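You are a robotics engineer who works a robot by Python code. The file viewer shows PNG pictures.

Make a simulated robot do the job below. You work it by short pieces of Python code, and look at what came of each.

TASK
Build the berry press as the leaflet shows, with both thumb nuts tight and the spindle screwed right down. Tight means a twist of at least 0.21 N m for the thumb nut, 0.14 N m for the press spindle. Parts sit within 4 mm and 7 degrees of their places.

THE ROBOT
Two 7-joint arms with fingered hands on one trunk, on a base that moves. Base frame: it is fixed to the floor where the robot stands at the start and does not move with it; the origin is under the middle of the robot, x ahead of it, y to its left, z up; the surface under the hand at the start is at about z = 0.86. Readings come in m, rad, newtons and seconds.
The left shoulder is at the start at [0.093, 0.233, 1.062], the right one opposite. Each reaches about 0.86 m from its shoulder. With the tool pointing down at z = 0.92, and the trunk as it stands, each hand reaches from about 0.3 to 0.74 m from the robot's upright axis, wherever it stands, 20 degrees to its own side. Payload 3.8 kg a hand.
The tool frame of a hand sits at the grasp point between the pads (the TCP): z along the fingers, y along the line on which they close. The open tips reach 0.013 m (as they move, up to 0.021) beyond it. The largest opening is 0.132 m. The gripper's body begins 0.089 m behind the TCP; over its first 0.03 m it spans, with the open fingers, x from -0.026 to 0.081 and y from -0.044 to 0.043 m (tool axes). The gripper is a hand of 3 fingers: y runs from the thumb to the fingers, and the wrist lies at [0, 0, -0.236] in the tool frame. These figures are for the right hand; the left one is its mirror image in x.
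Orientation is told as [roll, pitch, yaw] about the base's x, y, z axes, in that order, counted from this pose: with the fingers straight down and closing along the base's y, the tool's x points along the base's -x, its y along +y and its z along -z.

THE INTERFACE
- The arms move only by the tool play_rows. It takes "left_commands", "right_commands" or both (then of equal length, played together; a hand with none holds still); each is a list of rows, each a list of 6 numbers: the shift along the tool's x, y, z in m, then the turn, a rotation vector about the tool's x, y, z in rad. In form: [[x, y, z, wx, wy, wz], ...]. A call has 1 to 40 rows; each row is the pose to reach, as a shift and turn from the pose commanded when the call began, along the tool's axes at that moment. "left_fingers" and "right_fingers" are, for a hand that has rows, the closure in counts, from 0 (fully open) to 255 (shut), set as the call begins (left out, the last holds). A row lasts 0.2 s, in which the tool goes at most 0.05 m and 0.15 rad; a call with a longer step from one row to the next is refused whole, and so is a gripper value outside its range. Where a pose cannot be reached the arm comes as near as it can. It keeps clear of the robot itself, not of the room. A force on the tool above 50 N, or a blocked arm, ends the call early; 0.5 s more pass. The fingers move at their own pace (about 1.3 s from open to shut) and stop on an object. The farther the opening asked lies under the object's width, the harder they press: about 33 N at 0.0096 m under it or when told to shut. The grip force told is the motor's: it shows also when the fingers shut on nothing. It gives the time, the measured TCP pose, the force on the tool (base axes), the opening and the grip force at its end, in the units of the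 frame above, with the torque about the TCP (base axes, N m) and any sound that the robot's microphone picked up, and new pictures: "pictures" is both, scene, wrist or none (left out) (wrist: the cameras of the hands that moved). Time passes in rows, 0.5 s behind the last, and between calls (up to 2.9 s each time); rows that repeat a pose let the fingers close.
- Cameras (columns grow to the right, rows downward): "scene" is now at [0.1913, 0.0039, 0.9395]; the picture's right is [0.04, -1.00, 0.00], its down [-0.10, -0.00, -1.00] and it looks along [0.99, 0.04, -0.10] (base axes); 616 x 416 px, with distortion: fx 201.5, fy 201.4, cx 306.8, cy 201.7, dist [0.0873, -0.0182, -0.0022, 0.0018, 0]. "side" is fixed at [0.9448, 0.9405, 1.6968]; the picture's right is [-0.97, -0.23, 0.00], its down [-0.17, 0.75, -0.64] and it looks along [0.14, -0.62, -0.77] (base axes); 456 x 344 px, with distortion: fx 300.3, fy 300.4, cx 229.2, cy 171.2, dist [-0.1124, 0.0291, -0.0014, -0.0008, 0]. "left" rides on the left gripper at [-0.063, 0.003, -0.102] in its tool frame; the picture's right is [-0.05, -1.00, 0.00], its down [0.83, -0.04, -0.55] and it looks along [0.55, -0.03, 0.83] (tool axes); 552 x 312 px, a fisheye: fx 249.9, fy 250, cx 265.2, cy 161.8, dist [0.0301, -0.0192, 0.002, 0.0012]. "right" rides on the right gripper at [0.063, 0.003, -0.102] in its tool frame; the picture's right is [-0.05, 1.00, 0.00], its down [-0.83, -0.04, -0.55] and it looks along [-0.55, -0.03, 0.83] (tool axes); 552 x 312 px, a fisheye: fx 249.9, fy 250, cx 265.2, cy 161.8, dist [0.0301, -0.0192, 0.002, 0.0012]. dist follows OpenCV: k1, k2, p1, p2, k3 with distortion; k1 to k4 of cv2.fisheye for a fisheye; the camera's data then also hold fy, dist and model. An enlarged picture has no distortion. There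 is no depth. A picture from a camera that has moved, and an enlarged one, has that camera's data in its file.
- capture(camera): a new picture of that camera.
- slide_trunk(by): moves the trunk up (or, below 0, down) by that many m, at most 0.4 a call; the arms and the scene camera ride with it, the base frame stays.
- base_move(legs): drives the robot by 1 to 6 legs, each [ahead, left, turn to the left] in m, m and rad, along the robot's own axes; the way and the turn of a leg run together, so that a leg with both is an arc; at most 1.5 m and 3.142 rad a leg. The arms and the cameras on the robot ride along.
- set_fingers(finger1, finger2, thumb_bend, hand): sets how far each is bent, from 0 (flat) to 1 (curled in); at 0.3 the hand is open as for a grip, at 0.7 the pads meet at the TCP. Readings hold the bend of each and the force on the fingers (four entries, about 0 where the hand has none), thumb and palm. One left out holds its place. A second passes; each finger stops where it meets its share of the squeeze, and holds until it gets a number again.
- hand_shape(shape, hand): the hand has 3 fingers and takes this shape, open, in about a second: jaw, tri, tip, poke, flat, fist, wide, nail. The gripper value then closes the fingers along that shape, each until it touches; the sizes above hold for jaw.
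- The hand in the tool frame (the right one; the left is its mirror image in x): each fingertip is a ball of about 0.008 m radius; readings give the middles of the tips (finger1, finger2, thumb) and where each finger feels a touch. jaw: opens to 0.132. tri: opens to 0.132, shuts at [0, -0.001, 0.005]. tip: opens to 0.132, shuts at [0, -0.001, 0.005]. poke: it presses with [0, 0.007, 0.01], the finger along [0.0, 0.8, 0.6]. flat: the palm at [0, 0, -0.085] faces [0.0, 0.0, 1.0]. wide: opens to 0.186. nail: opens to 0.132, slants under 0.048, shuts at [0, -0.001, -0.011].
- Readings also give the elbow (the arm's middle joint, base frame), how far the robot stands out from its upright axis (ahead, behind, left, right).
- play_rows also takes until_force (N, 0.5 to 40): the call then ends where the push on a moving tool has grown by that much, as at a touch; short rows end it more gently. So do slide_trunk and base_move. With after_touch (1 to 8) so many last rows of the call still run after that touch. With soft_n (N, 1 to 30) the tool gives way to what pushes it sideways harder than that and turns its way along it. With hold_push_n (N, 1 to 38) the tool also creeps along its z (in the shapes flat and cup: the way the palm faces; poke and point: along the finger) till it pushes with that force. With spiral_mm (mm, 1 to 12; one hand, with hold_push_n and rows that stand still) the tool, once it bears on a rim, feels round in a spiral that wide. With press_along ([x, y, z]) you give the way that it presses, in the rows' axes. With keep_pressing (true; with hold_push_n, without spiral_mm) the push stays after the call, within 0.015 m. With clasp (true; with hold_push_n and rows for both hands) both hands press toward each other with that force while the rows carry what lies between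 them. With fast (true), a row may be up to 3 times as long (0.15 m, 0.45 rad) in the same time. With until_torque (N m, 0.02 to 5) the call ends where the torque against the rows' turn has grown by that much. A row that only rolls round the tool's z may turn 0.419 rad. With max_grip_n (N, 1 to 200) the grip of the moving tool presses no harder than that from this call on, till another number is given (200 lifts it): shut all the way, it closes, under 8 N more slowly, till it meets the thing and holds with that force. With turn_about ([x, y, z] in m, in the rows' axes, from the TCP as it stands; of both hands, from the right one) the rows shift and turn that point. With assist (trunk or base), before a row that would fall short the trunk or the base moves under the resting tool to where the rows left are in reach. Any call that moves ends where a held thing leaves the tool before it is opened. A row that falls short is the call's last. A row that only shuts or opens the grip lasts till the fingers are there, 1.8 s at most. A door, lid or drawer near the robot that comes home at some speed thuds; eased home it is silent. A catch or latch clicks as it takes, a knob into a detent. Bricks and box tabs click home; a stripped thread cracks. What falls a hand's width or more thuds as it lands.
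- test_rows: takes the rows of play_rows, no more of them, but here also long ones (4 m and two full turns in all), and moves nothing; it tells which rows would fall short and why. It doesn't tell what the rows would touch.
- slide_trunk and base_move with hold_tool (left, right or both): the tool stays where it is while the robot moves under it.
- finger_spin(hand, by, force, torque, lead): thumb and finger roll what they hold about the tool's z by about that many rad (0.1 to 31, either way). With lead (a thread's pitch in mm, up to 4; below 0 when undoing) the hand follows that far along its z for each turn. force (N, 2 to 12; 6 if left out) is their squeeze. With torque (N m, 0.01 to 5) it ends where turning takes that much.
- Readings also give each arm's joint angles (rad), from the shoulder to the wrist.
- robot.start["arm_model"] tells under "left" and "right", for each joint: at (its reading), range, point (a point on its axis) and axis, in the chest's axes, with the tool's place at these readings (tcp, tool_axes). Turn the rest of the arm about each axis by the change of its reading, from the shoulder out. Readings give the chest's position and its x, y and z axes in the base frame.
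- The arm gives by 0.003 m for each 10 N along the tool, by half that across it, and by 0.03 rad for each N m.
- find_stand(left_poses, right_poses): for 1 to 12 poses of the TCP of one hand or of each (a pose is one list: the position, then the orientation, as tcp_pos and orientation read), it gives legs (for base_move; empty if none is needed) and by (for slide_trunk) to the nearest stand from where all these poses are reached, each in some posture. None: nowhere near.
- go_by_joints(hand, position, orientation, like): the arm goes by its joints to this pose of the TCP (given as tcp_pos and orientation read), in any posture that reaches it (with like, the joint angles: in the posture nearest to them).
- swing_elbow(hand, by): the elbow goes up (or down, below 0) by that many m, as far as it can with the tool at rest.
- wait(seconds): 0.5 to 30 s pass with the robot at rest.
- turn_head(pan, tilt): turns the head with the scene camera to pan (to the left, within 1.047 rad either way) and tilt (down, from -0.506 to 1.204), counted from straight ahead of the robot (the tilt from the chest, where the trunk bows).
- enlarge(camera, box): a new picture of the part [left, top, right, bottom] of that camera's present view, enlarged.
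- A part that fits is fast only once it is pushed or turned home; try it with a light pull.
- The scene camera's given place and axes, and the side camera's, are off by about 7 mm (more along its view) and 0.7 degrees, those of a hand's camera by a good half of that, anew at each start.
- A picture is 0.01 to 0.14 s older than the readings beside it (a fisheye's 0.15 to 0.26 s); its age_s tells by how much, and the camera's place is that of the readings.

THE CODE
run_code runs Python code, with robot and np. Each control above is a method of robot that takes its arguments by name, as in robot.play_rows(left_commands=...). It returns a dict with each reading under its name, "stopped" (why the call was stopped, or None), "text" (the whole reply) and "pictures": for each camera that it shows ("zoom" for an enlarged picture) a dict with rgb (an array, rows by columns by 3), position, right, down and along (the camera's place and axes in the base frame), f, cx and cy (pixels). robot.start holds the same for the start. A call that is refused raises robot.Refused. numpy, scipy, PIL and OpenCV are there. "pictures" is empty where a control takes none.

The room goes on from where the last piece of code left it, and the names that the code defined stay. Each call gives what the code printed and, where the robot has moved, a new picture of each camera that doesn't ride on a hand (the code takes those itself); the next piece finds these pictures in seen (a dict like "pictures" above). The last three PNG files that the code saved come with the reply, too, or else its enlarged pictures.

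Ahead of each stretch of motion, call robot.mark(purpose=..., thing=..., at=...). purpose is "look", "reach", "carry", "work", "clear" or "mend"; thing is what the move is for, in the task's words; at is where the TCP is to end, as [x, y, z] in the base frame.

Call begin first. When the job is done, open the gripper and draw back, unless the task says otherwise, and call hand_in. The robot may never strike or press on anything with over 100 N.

Request:
begin()

```text
The code runs in /workdir/runs/start0.
time: 0.0
left_tcp_pos: [0.3525, 0.1205, 1.0654]
left_orientation: [-0.001, 0.0, 0.002]
left_force: [0.6, 0.5, 0.0]
left_ft_torque: [0.02, 0.01, 0.0]
left_finger_gap: 0.1319
left_gripper_force: 0.0
left_shape: jaw
left_bend: [0.3, 0.3, 0.3]
left_finger forces: [0.1, 0.1, 0.0, 0.1, 0.0, 0.0]
left_fingertips: [[-0.012, 0.0742, 0.005], [0.0127, 0.0744, 0.0042], [0.0, -0.0751, 0.0034]]
left_joint angles: [2.367, 1.157, -0.983, 2.056, -0.927, 1.881, 0.031]
left_elbow: [0.3344, 0.4018, 1.1938]
right_tcp_pos: [0.4215, -0.2012, 1.1095]
right_orientation: [0.0, 0.0, -0.003]
right_force: [-0.2, -0.4, -0.2]
right_ft_torque: [0.02, 0.03, -0.03]
right_finger_gap: 0.132
right_gripper_force: 0.1
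right_shape: jaw
right_bend: [0.3, 0.3, 0.3]
right_finger forces: [0.0, 0.0, 0.0, 0.0, 0.0, 0.1]
right_fingertips: [[0.0118, 0.0746, 0.0057], [-0.0113, 0.0739, 0.0046], [0.0002, -0.0751, 0.0041]]
right_joint angles: [2.438, 1.316, -1.121, 1.785, 2.145, -2.011, -0.379]
right_elbow: [0.3032, -0.4351, 1.2055]
trunk travel left (down, up): [-0.35, 0.132]
robot x, y, heading: [0.0011, 0.0015, -0.0]
stands out: [0.47, 0.28, 0.468, 0.506]
chest position: [0.0469, 0.0001, 1.0491]
chest axes: [[0.874, 0.0, -0.4859], [0.0, 1.0, 0.0], [0.4859, 0.0, 0.874]]
head pan, tilt: [0.04, 0.096]
at 0 s; pictures: scene, side
```

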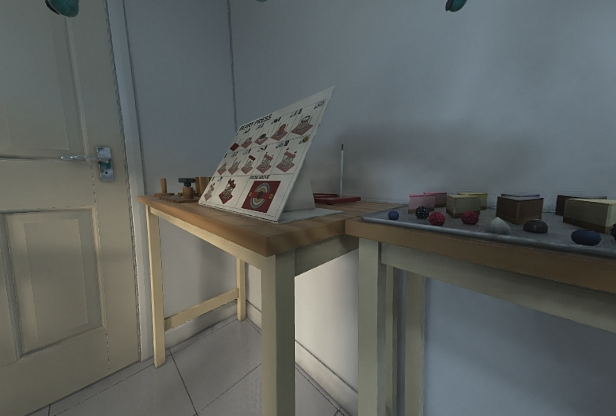

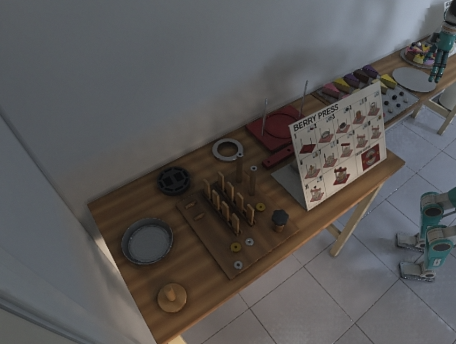

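```python
from PIL import Image
import cv2, json
print(robot.start.keys())
def save(p,name,s=1):
    im=Image.fromarray(np.asarray(p['rgb']).astype(np.uint8))
    if s!=1: im=im.resize((int(im.width*s),int(im.height*s)),Image.LANCZOS)
    im.save(name)
for k,v in robot.start['pictures'].items():
    print(k,{a:b for a,b in v.items() if a!='rgb'})
r=robot.enlarge(camera='side',box=[280,75,400,215]); save(r['pictures']['zoom'],'a.png')
print(r['text'])
r=robot.enlarge(camera='side',box=[110,125,310,320]); save(r['pictures']['zoom'],'b.png')
r=robot.enlarge(camera='scene',box=[190,80,350,230]); save(r['pictures']['zoom'],'c.png')
print({a:b for a,b in r['pictures']['zoom'].items() if a!='rgb'}, r['pictures']['zoom']['rgb'].shape)
```

```text
dict_keys(['stopped', 'text', 'time', 'left_tcp_pos', 'left_orientation', 'left_force', 'left_ft_torque', 'left_finger_gap', 'left_gripper_force', 'left_shape', 'left_bend', 'left_finger forces', 'left_fingertips', 'left_joint angles', 'left_elbow', 'right_tcp_pos', 'right_orientation', 'right_force', 'right_ft_torque', 'right_finger_gap', 'right_gripper_force', 'right_shape', 'right_bend', 'right_finger forces', 'right_fingertips', 'right_joint angles', 'right_elbow', 'trunk travel left (down, up)', 'robot x, y, heading', 'stands out', 'chest position', 'chest axes', 'head pan, tilt', 'pictures', 'arm_model'])
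scene {'position': array([0.1913, 0.0039, 0.9395]), 'right': array([ 0.0393, -0.9992,  0.    ]), 'down': array([-0.0955, -0.0038, -0.9954]), 'along': array([ 0.9946,  0.0391, -0.0956]), 'f': 201.5, 'cx': 306.8, 'cy': 201.7, 'fy': 201.4, 'dist': array([ 0.0873, -0.0182, -0.0022,  0.0018,  0.    ]), 'model': 'radial', 'age_s': 0.035}
right {'position': array([ 0.3585, -0.1986,  1.2128]), 'right': array([ 0.0505,  0.9987, -0.    ]), 'down': array([ 0.8313, -0.0421,  0.5542]), 'along': array([ 0.5535, -0.028 , -0.8324]), 'f': 249.9, 'cx': 265.2, 'cy': 161.8, 'fy': 250.0, 'dist': array([ 0.0301, -0.0192,  0.002 ,  0.0012]), 'model': 'fisheye', 'age_s': 0.187}
left {'position': array([0.4147, 0.1237, 1.1692]), 'right': array([ 5.450e-02, -9.986e-01, -3.000e-04]), 'down': array([-0.8309, -0.0455,  0.5546]), 'along': array([-0.5538, -0.03  , -0.8321]), 'f': 249.9, 'cx': 265.2, 'cy': 161.8, 'fy': 250.0, 'dist': array([ 0.0301, -0.0192,  0.002 ,  0.0012]), 'model': 'fisheye', 'age_s': 0.217}
side {'position': array([0.9448, 0.9405, 1.6968]), 'right': array([-0.9743, -0.2253,  0.    ]), 'down': array([-0.1731,  0.7487, -0.6399]), 'along': array([ 0.1442, -0.6234, -0.7685]), 'f': 300.3, 'cx': 229.2, 'cy': 171.2, 'fy': 300.4, 'dist': array([-0.1124,  0.0291, -0.0014, -0.0008,  0.    ]), 'model': 'radial', 'age_s': 0.067}
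2.37 times; it has an f, cx and cy of its own
{'position': array([0.1913, 0.0039, 0.9395]), 'right': array([ 0.0393, -0.9992,  0.    ]), 'down': array([-0.0955, -0.0038, -0.9954]), 'along': array([ 0.9946,  0.0391, -0.0956]), 'f': 575.4, 'cx': 409.4, 'cy': 336.4, 'age_s': 0.035} (417, 616, 3)
at 0 s; pictures: a.png, b.png, c.png
```

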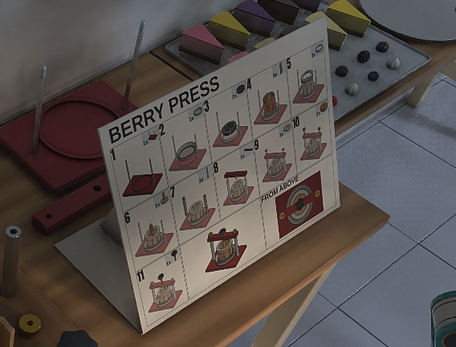

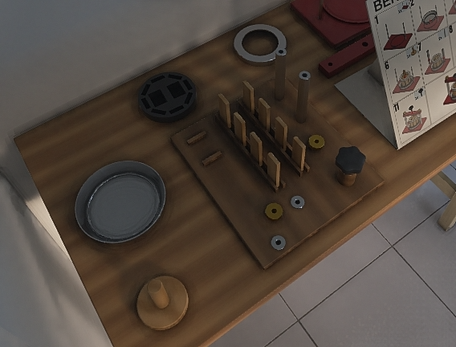

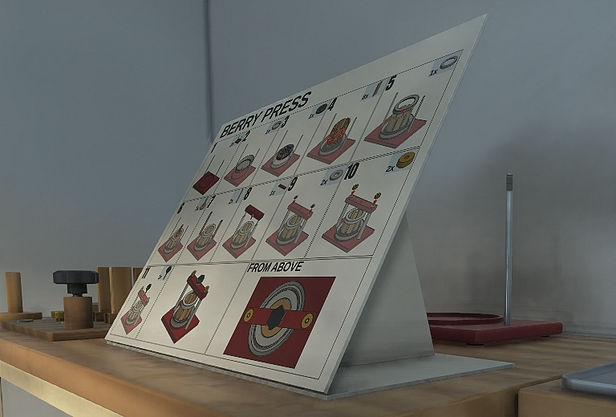

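```python
def zoom(cam,box,name=None,s=1):
    r=robot.enlarge(camera=cam,box=box); p=r['pictures']['zoom']
    if name: save(p,name,s)
    return p
def mont(ps,name,cols=2,s=1):
    ims=[np.asarray(p['rgb']) for p in ps]
    h=max(i.shape[0] for i in ims); w=max(i.shape[1] for i in ims)
    rows=(len(ims)+cols-1)//cols
    M=np.zeros((rows*h,cols*w,3),np.uint8)
    for k,i in enumerate(ims):
        M[(k//cols)*h:(k//cols)*h+i.shape[0],(k%cols)*w:(k%cols)*w+i.shape[1]]=i
    im=Image.fromarray(M)
    if s!=1: im=im.resize((int(im.width*s),int(im.height*s)),Image.LANCZOS)
    im.save(name)
ps=[zoom('side',b) for b in ([285,110,340,160],[320,92,375,142],[292,140,347,190],[335,105,390,160])]
mont(ps,'a.png',2,1.6)
ps=[zoom('side',b) for b in ([298,165,353,215],[345,135,395,180])]
mont(ps,'b.png',2,1.6)
ps=[zoom('scene',b) for b in ([255,95,335,150],[215,115,285,175],[245,135,315,185],[195,160,300,225])]
mont(ps,'c.png',2,1.4)
```

```text
at 0 s; pictures: a.png, b.png, c.png
```

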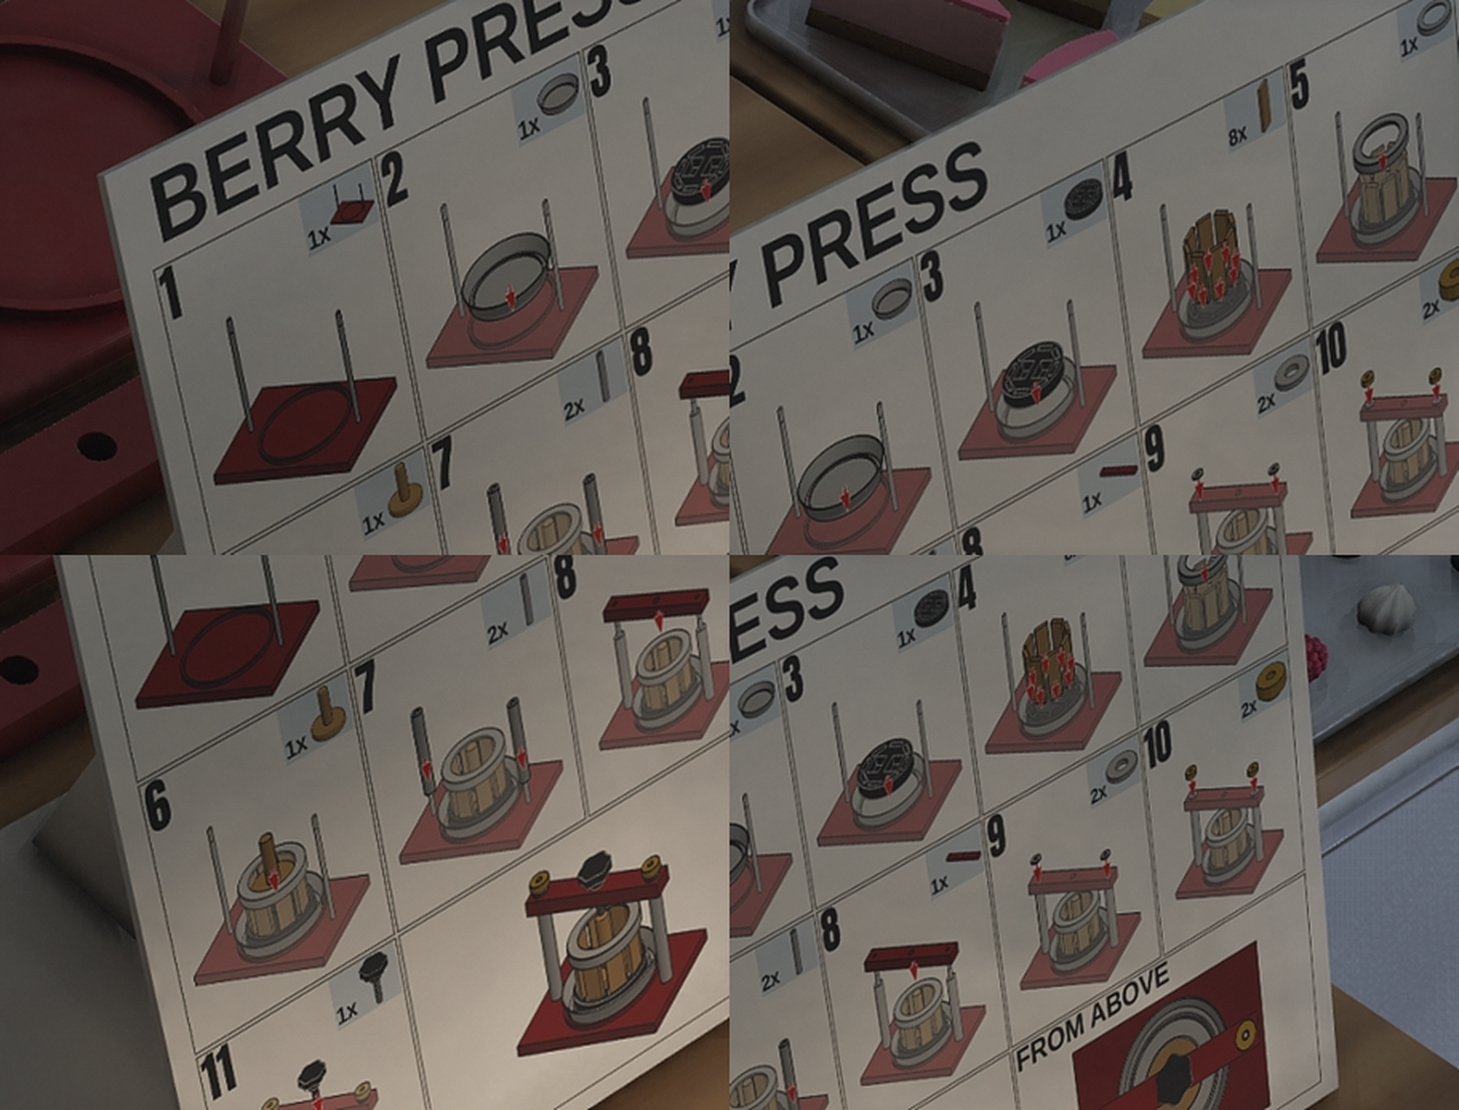

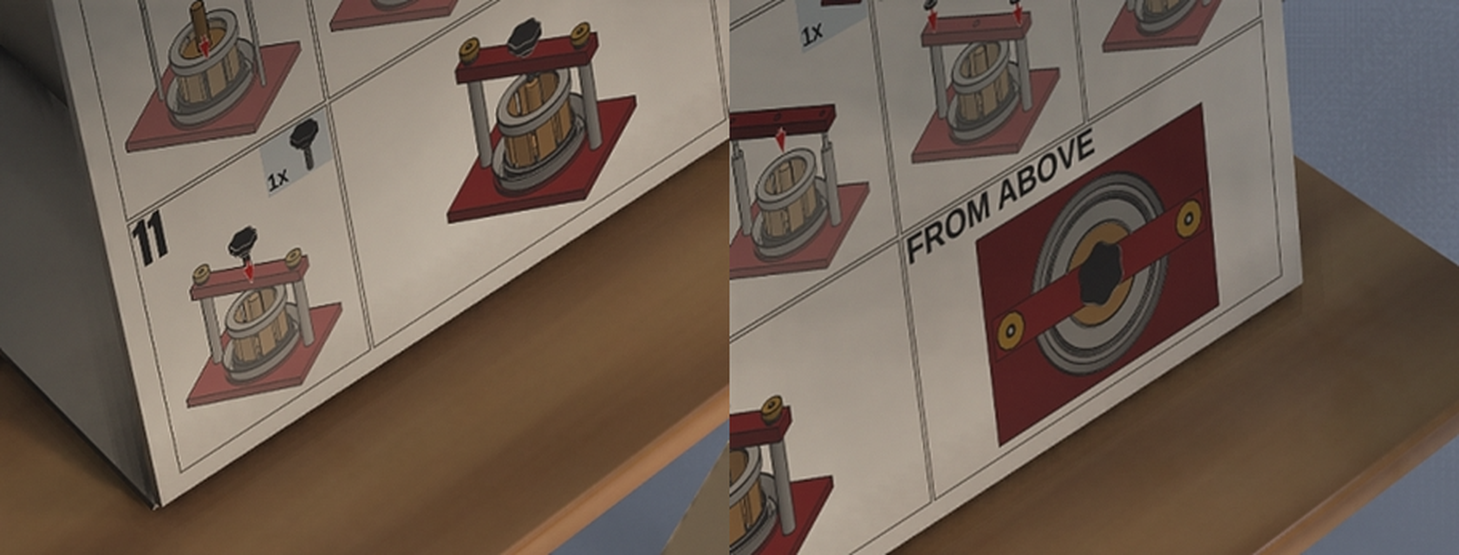

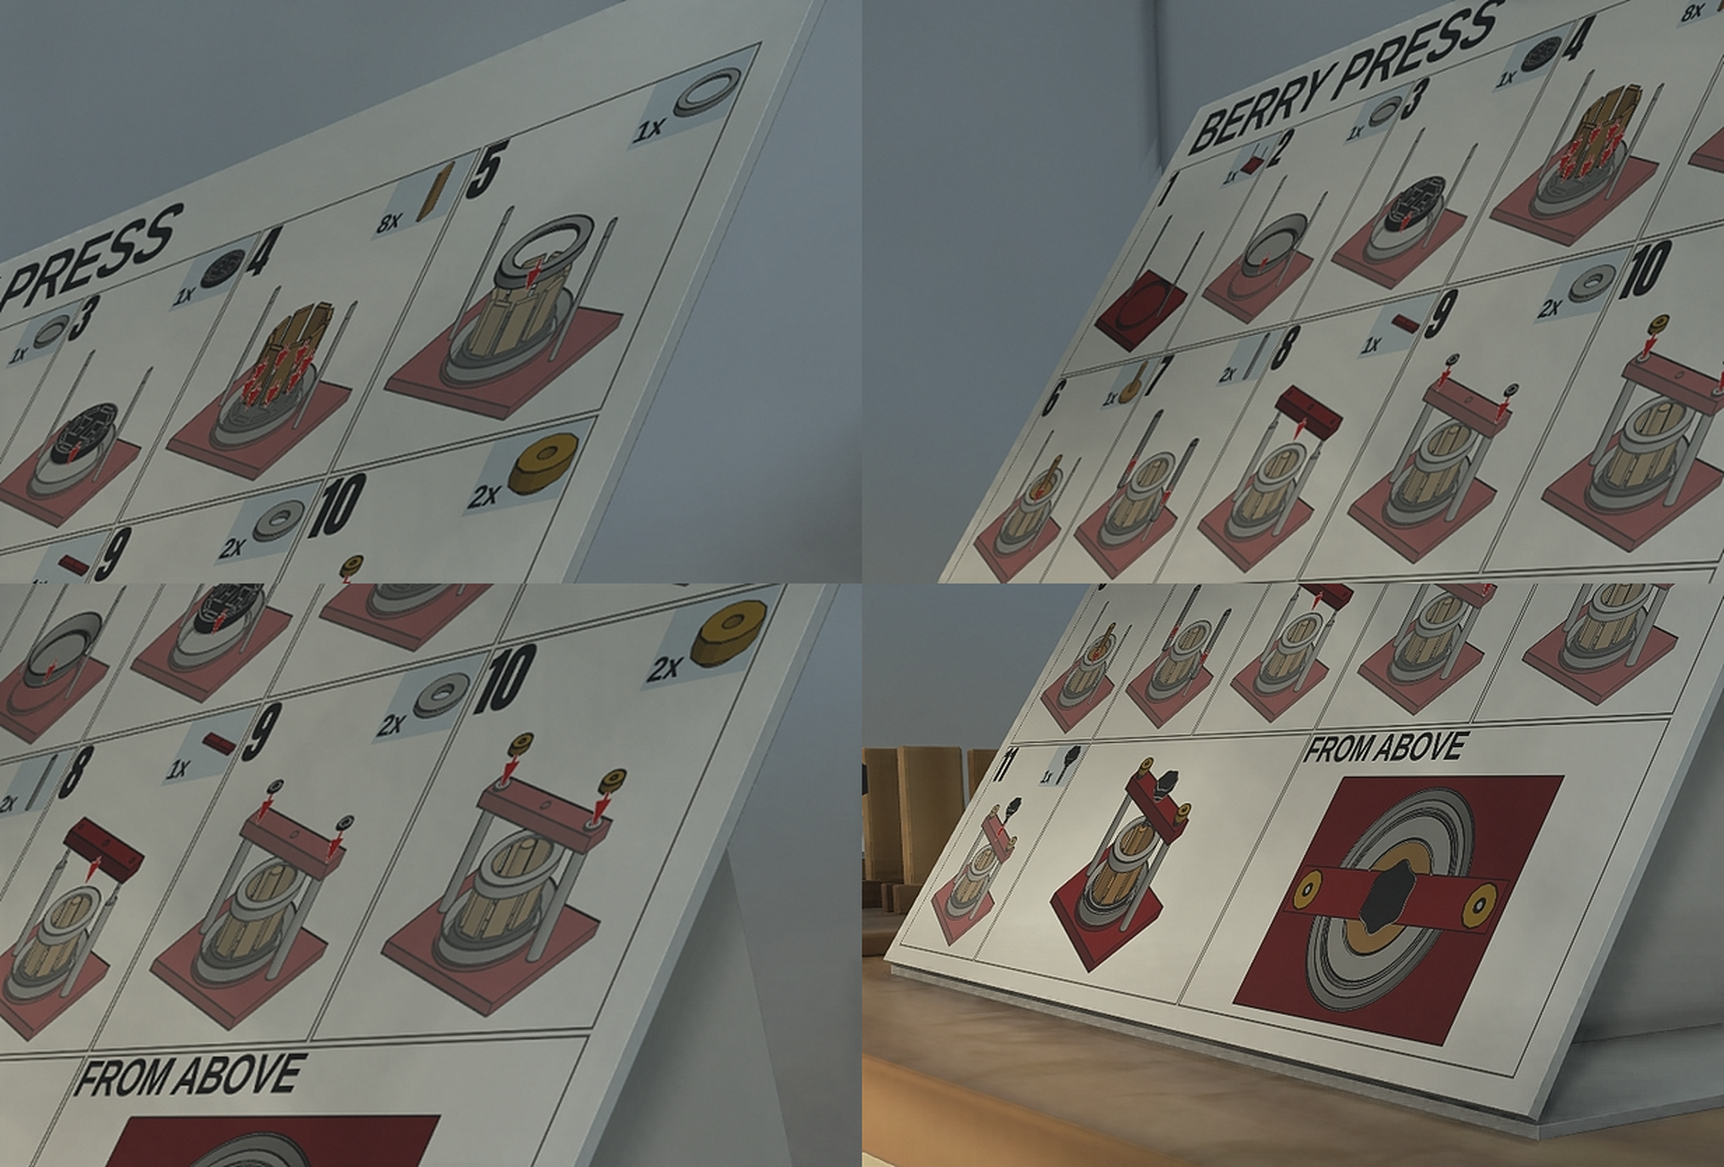

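```python
Z={}
for n,b in dict(base=[240,80,316,160],hoop=[205,130,265,175],disc=[148,160,200,200],pan=[112,212,182,270],plunger=[147,277,199,318],staves=[190,165,270,240],nuts=[220,225,270,275],knob=[245,195,300,240],sleeves=[225,145,275,205],bar=[255,140,305,180]).items():
    Z[n]=zoom('side',b)
mont([Z[k] for k in ['base','hoop','disc','pan']],'a.png',2,1.8)
mont([Z[k] for k in ['plunger','staves','nuts','knob']],'b.png',2,1.8)
mont([Z[k] for k in ['sleeves','bar']],'c.png',2,1.8)
print(json.dumps(robot.start['arm_model'],default=lambda o:o.tolist()))
```

```text
{"left": {"at": [2.36684, 1.15803, -0.98262, 2.0553, -0.9266, 1.88146, 0.03211], "range": [[-1.15192, 2.96706], [-0.40143, 2.56563], [-2.56563, 2.56563], [0.03491, 2.51327], [-2.86234, 2.86234], [-2.00713, 2.00713], [-3.00197, 3.00197]], "point": [[0.02, 0.1739, 0.0], [0.0343, 0.2326, 0.0334], [0.0785, 0.2891, 0.0982], [0.183, 0.3983, 0.2684], [0.179, 0.3125, 0.3189], [0.1437, 0.1199, 0.3703], [0.1705, 0.1199, 0.3222]], "axis": [[0.0, -0.9553, -0.2955], [-0.7147, -0.2067, 0.6682], [-0.4575, -0.5846, -0.6701], [0.8882, -0.2633, -0.3766], [0.1743, 0.9514, -0.2539], [0.8734, -0.0303, 0.4861], [-0.4863, 0.001, 0.8738]], "slides": [false, false, false, false, false, false, false], "tcp": [0.2587, 0.1197, 0.1638], "tool_axes": [[-0.8738, -0.0018, -0.4863], [-0.001, 1.0, -0.0017], [0.4863, -0.001, -0.8738]]}, "right": {"at": [2.43753, 1.31685, -1.11998, 1.786, 2.14553, -2.00992, -0.37926], "range": [[-1.15192, 2.96706], [-0.40143, 2.56563], [-2.56563, 2.56563], [0.03491, 2.51327], [-2.86234, 2.86234], [-2.00713, 2.00713], [-3.00197, 3.00197]], "point": [[0.02, -0.1739, 0.0], [0.0332, -0.2323, 0.0343], [0.0661, -0.2994, 0.0957], [0.1478, -0.4351, 0.2592], [0.167, -0.3707, 0.3328], [0.1846, -0.2007, 0.4412], [0.2113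, -0.2006, 0.3931]], "axis": [[0.0, -0.9553, 0.2955], [0.7622, -0.1913, -0.6185], [0.3406, -0.694, 0.6344], [-0.9259, -0.1302, 0.3546], [0.087, 0.84, 0.5355], [0.8119, -0.3713, 0.4505], [0.4855, 0.0009, -0.8742]], "slides": [false, false, false, false, false, false, false], "tcp": [0.2993, -0.2005, 0.2346], "tool_axes": [[-0.8742, 0.0011, -0.4855], [0.0005, 1.0, 0.0013], [0.4855, 0.0009, -0.8742]]}}
at 0 s; pictures: a.png, b.png, c.png
```

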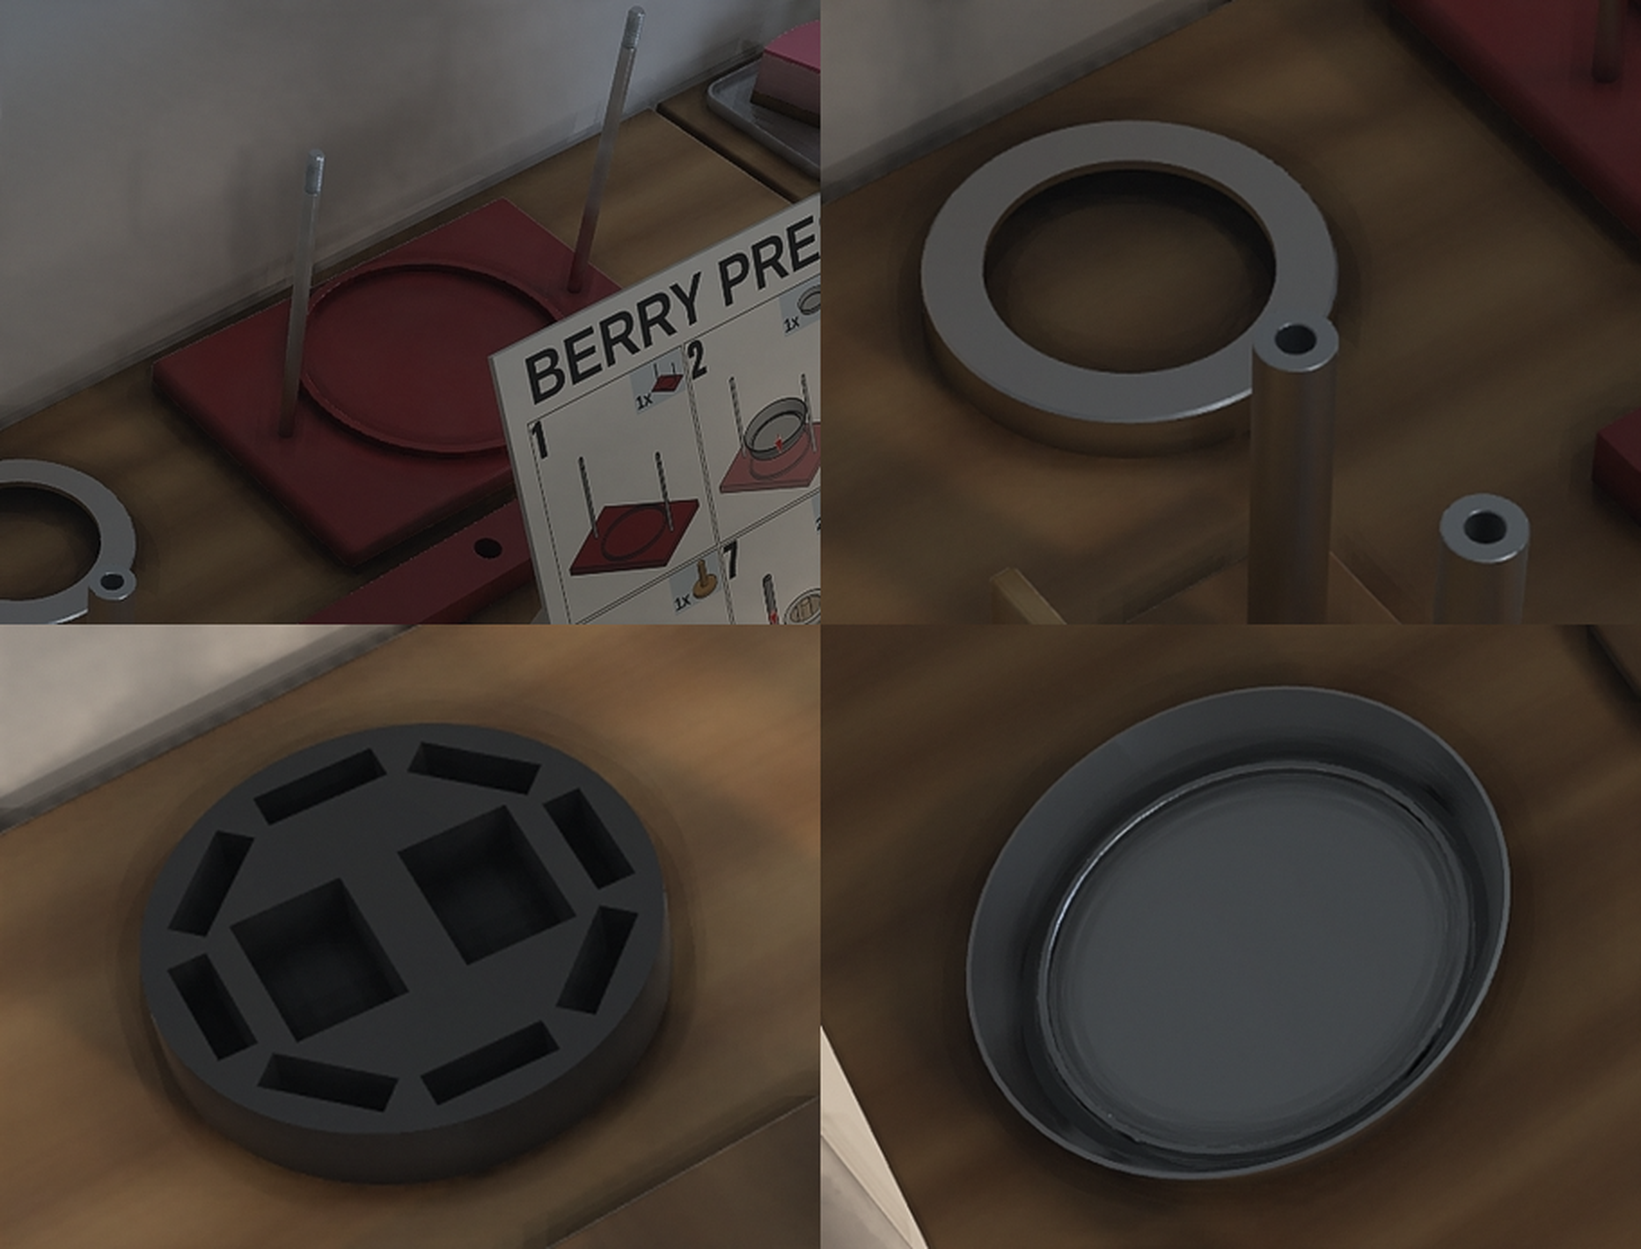

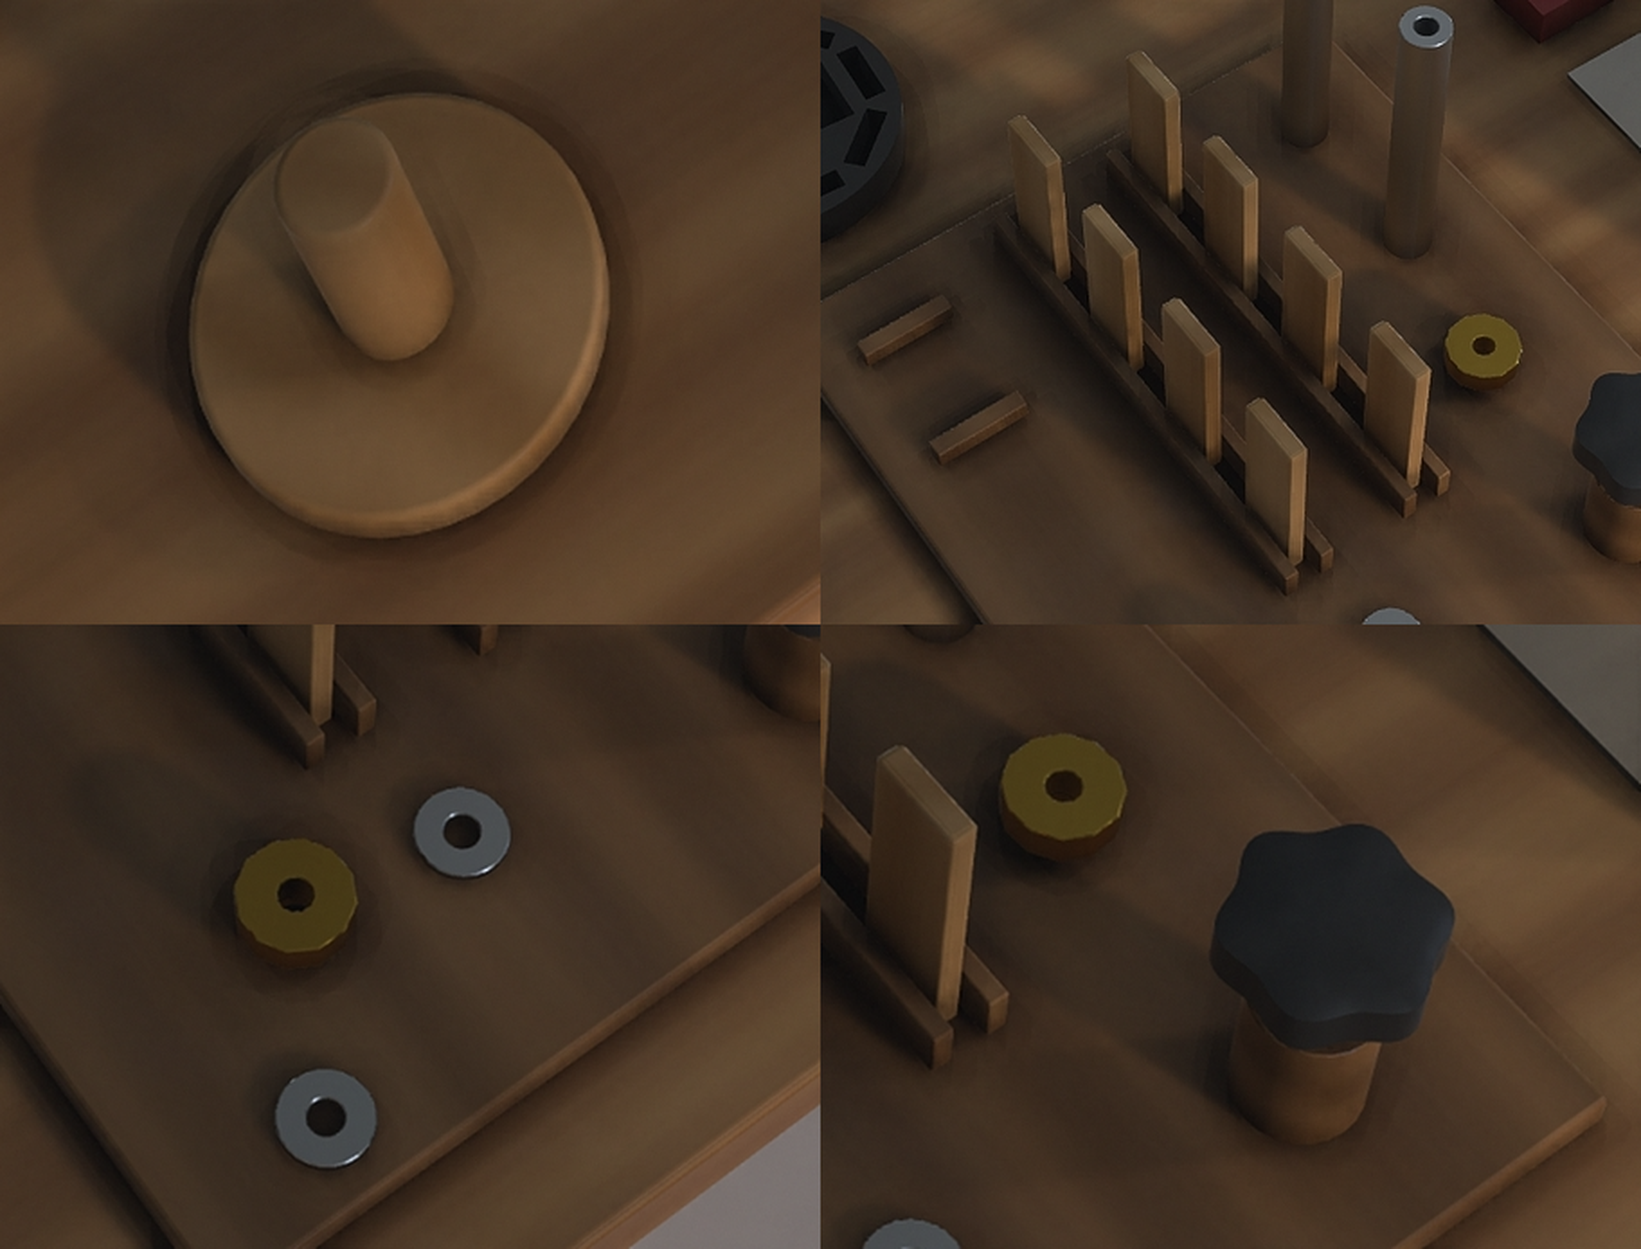

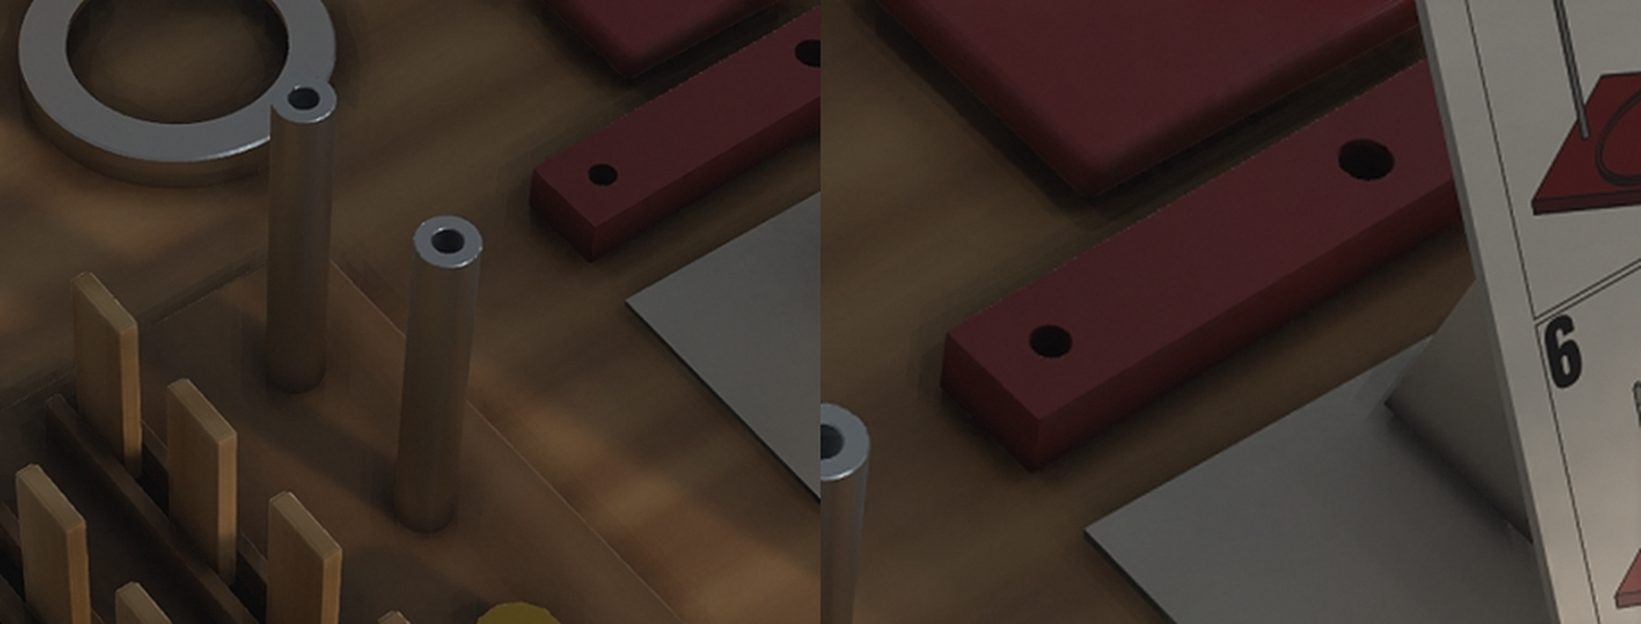

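```python
from scipy.spatial.transform import Rotation as Rot
def camR(p): return np.stack([p['right'],p['down'],p['along']],1).astype(float)
def orthon(M):
    u,s,vt=np.linalg.svd(M); return u@vt
def proj(p,P):
    P=np.atleast_2d(np.asarray(P,float)); c=(P-p['position'])@orthon(camR(p))
    f=p['f']; fy=p.get('fy',f); m=p.get('model')
    if m=='fisheye':
        r=np.hypot(c[:,0],c[:,1])+1e-12; th=np.arctan2(r,c[:,2]); k=p['dist']
        td=th*(1+k[0]*th**2+k[1]*th**4+k[2]*th**6+k[3]*th**8)
        x=td*c[:,0]/r; y=td*c[:,1]/r
    else:
        x=c[:,0]/c[:,2]; y=c[:,1]/c[:,2]
        if m=='radial':
            k1,k2,p1,p2,k3=p['dist']; r2=x*x+y*y; d=1+k1*r2+k2*r2*r2+k3*r2**3
            x,y=x*d+2*p1*x*y+p2*(r2+2*x*x), y*d+p1*(r2+2*y*y)+2*p2*x*y
    return np.stack([f*x+p['cx'],fy*y+p['cy']],1)
def ray(p,uv):
    uv=np.atleast_2d(np.asarray(uv,float)); f=p['f']; fy=p.get('fy',f); m=p.get('model')
    K=np.array([[f,0,p['cx']],[0,fy,p['cy']],[0,0,1.]])
    if m=='fisheye':
        x=(uv[:,0]-p['cx'])/f; y=(uv[:,1]-p['cy'])/fy; td=np.hypot(x,y)+1e-12; th=td.copy(); k=p['dist']
        for i in range(20): th=td/(1+k[0]*th**2+k[1]*th**4+k[2]*th**6+k[3]*th**8)
        d=np.stack([np.sin(th)*x/td,np.sin(th)*y/td,np.cos(th)],1)
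    else:
        if m=='radial':
            n=cv2.undistortPointsIter(uv.reshape(-1,1,2),K,np.array(p['dist'],float),None,None,(3,50,1e-9)).reshape(-1,2)
        else: n=np.stack([(uv[:,0]-p['cx'])/f,(uv[:,1]-p['cy'])/fy],1)
        d=np.c_[n,np.ones(len(n))]
    d=d@orthon(camR(p)).T
    return d/np.linalg.norm(d,axis=1,keepdims=True)
def onz(p,uv,z):
    d=ray(p,uv); t=(z-p['position'][2])/d[:,2]
    return p['position']+d*t[:,None]
def tri(obs):
    A=np.zeros((3,3)); b=np.zeros(3); L=[]
    for p,uv in obs:
        d=ray(p,uv)[0]; M=np.eye(3)-np.outer(d,d); A+=M; b+=M@p['position']; L.append((M,p['position']))
    X=np.linalg.solve(A,b)
    return X,[np.linalg.norm(M@(X-o)) for M,o in L]
def ortho(p,x0,x1,y0,y1,z,res=0.001):
    # image: right = +x, up = +y
    xs=np.arange(x0,x1,res); ys=np.arange(y1,y0,-res); X,Y=np.meshgrid(xs,ys)
    uv=proj(p,np.stack([X.ravel(),Y.ravel(),np.full(X.size,z)],1)).astype(np.float32)
    return cv2.remap(np.asarray(p['rgb']),uv[:,0].reshape(X.shape),uv[:,1].reshape(X.shape),cv2.INTER_CUBIC)
S0=robot.start['pictures']
side=S0['side']
x0,x1,y0,y1=-0.4,1.6,-0.6,1.0
im=ortho(side,x0,x1,y0,y1,0.86,0.00125).copy()
im=np.clip(im*1.5,0,255).astype(np.uint8)
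for x in np.arange(x0,x1,0.1):
    u=int((x-x0)/0.00125); cv2.line(im,(u,0),(u,im.shape[0]),(0,255,0),1); cv2.putText(im,'%.1f'%x,(u+2,14),0,0.5,(255,255,0),1)
for y in np.arange(y0,y1,0.1):
    v=int((y1-y)/0.00125); cv2.line(im,(0,v),(im.shape[1],v),(0,255,0),1); cv2.putText(im,'%.1f'%y,(2,v-2),0,0.5,(255,255,0),1)
Image.fromarray(im).save('a.png')
save(S0['side'],'b.png',3); mont([S0['left'],S0['right'],S0['scene']],'c.png',2,1.5)
```

```text
at 0 s; pictures: a.png, b.png, c.png
```

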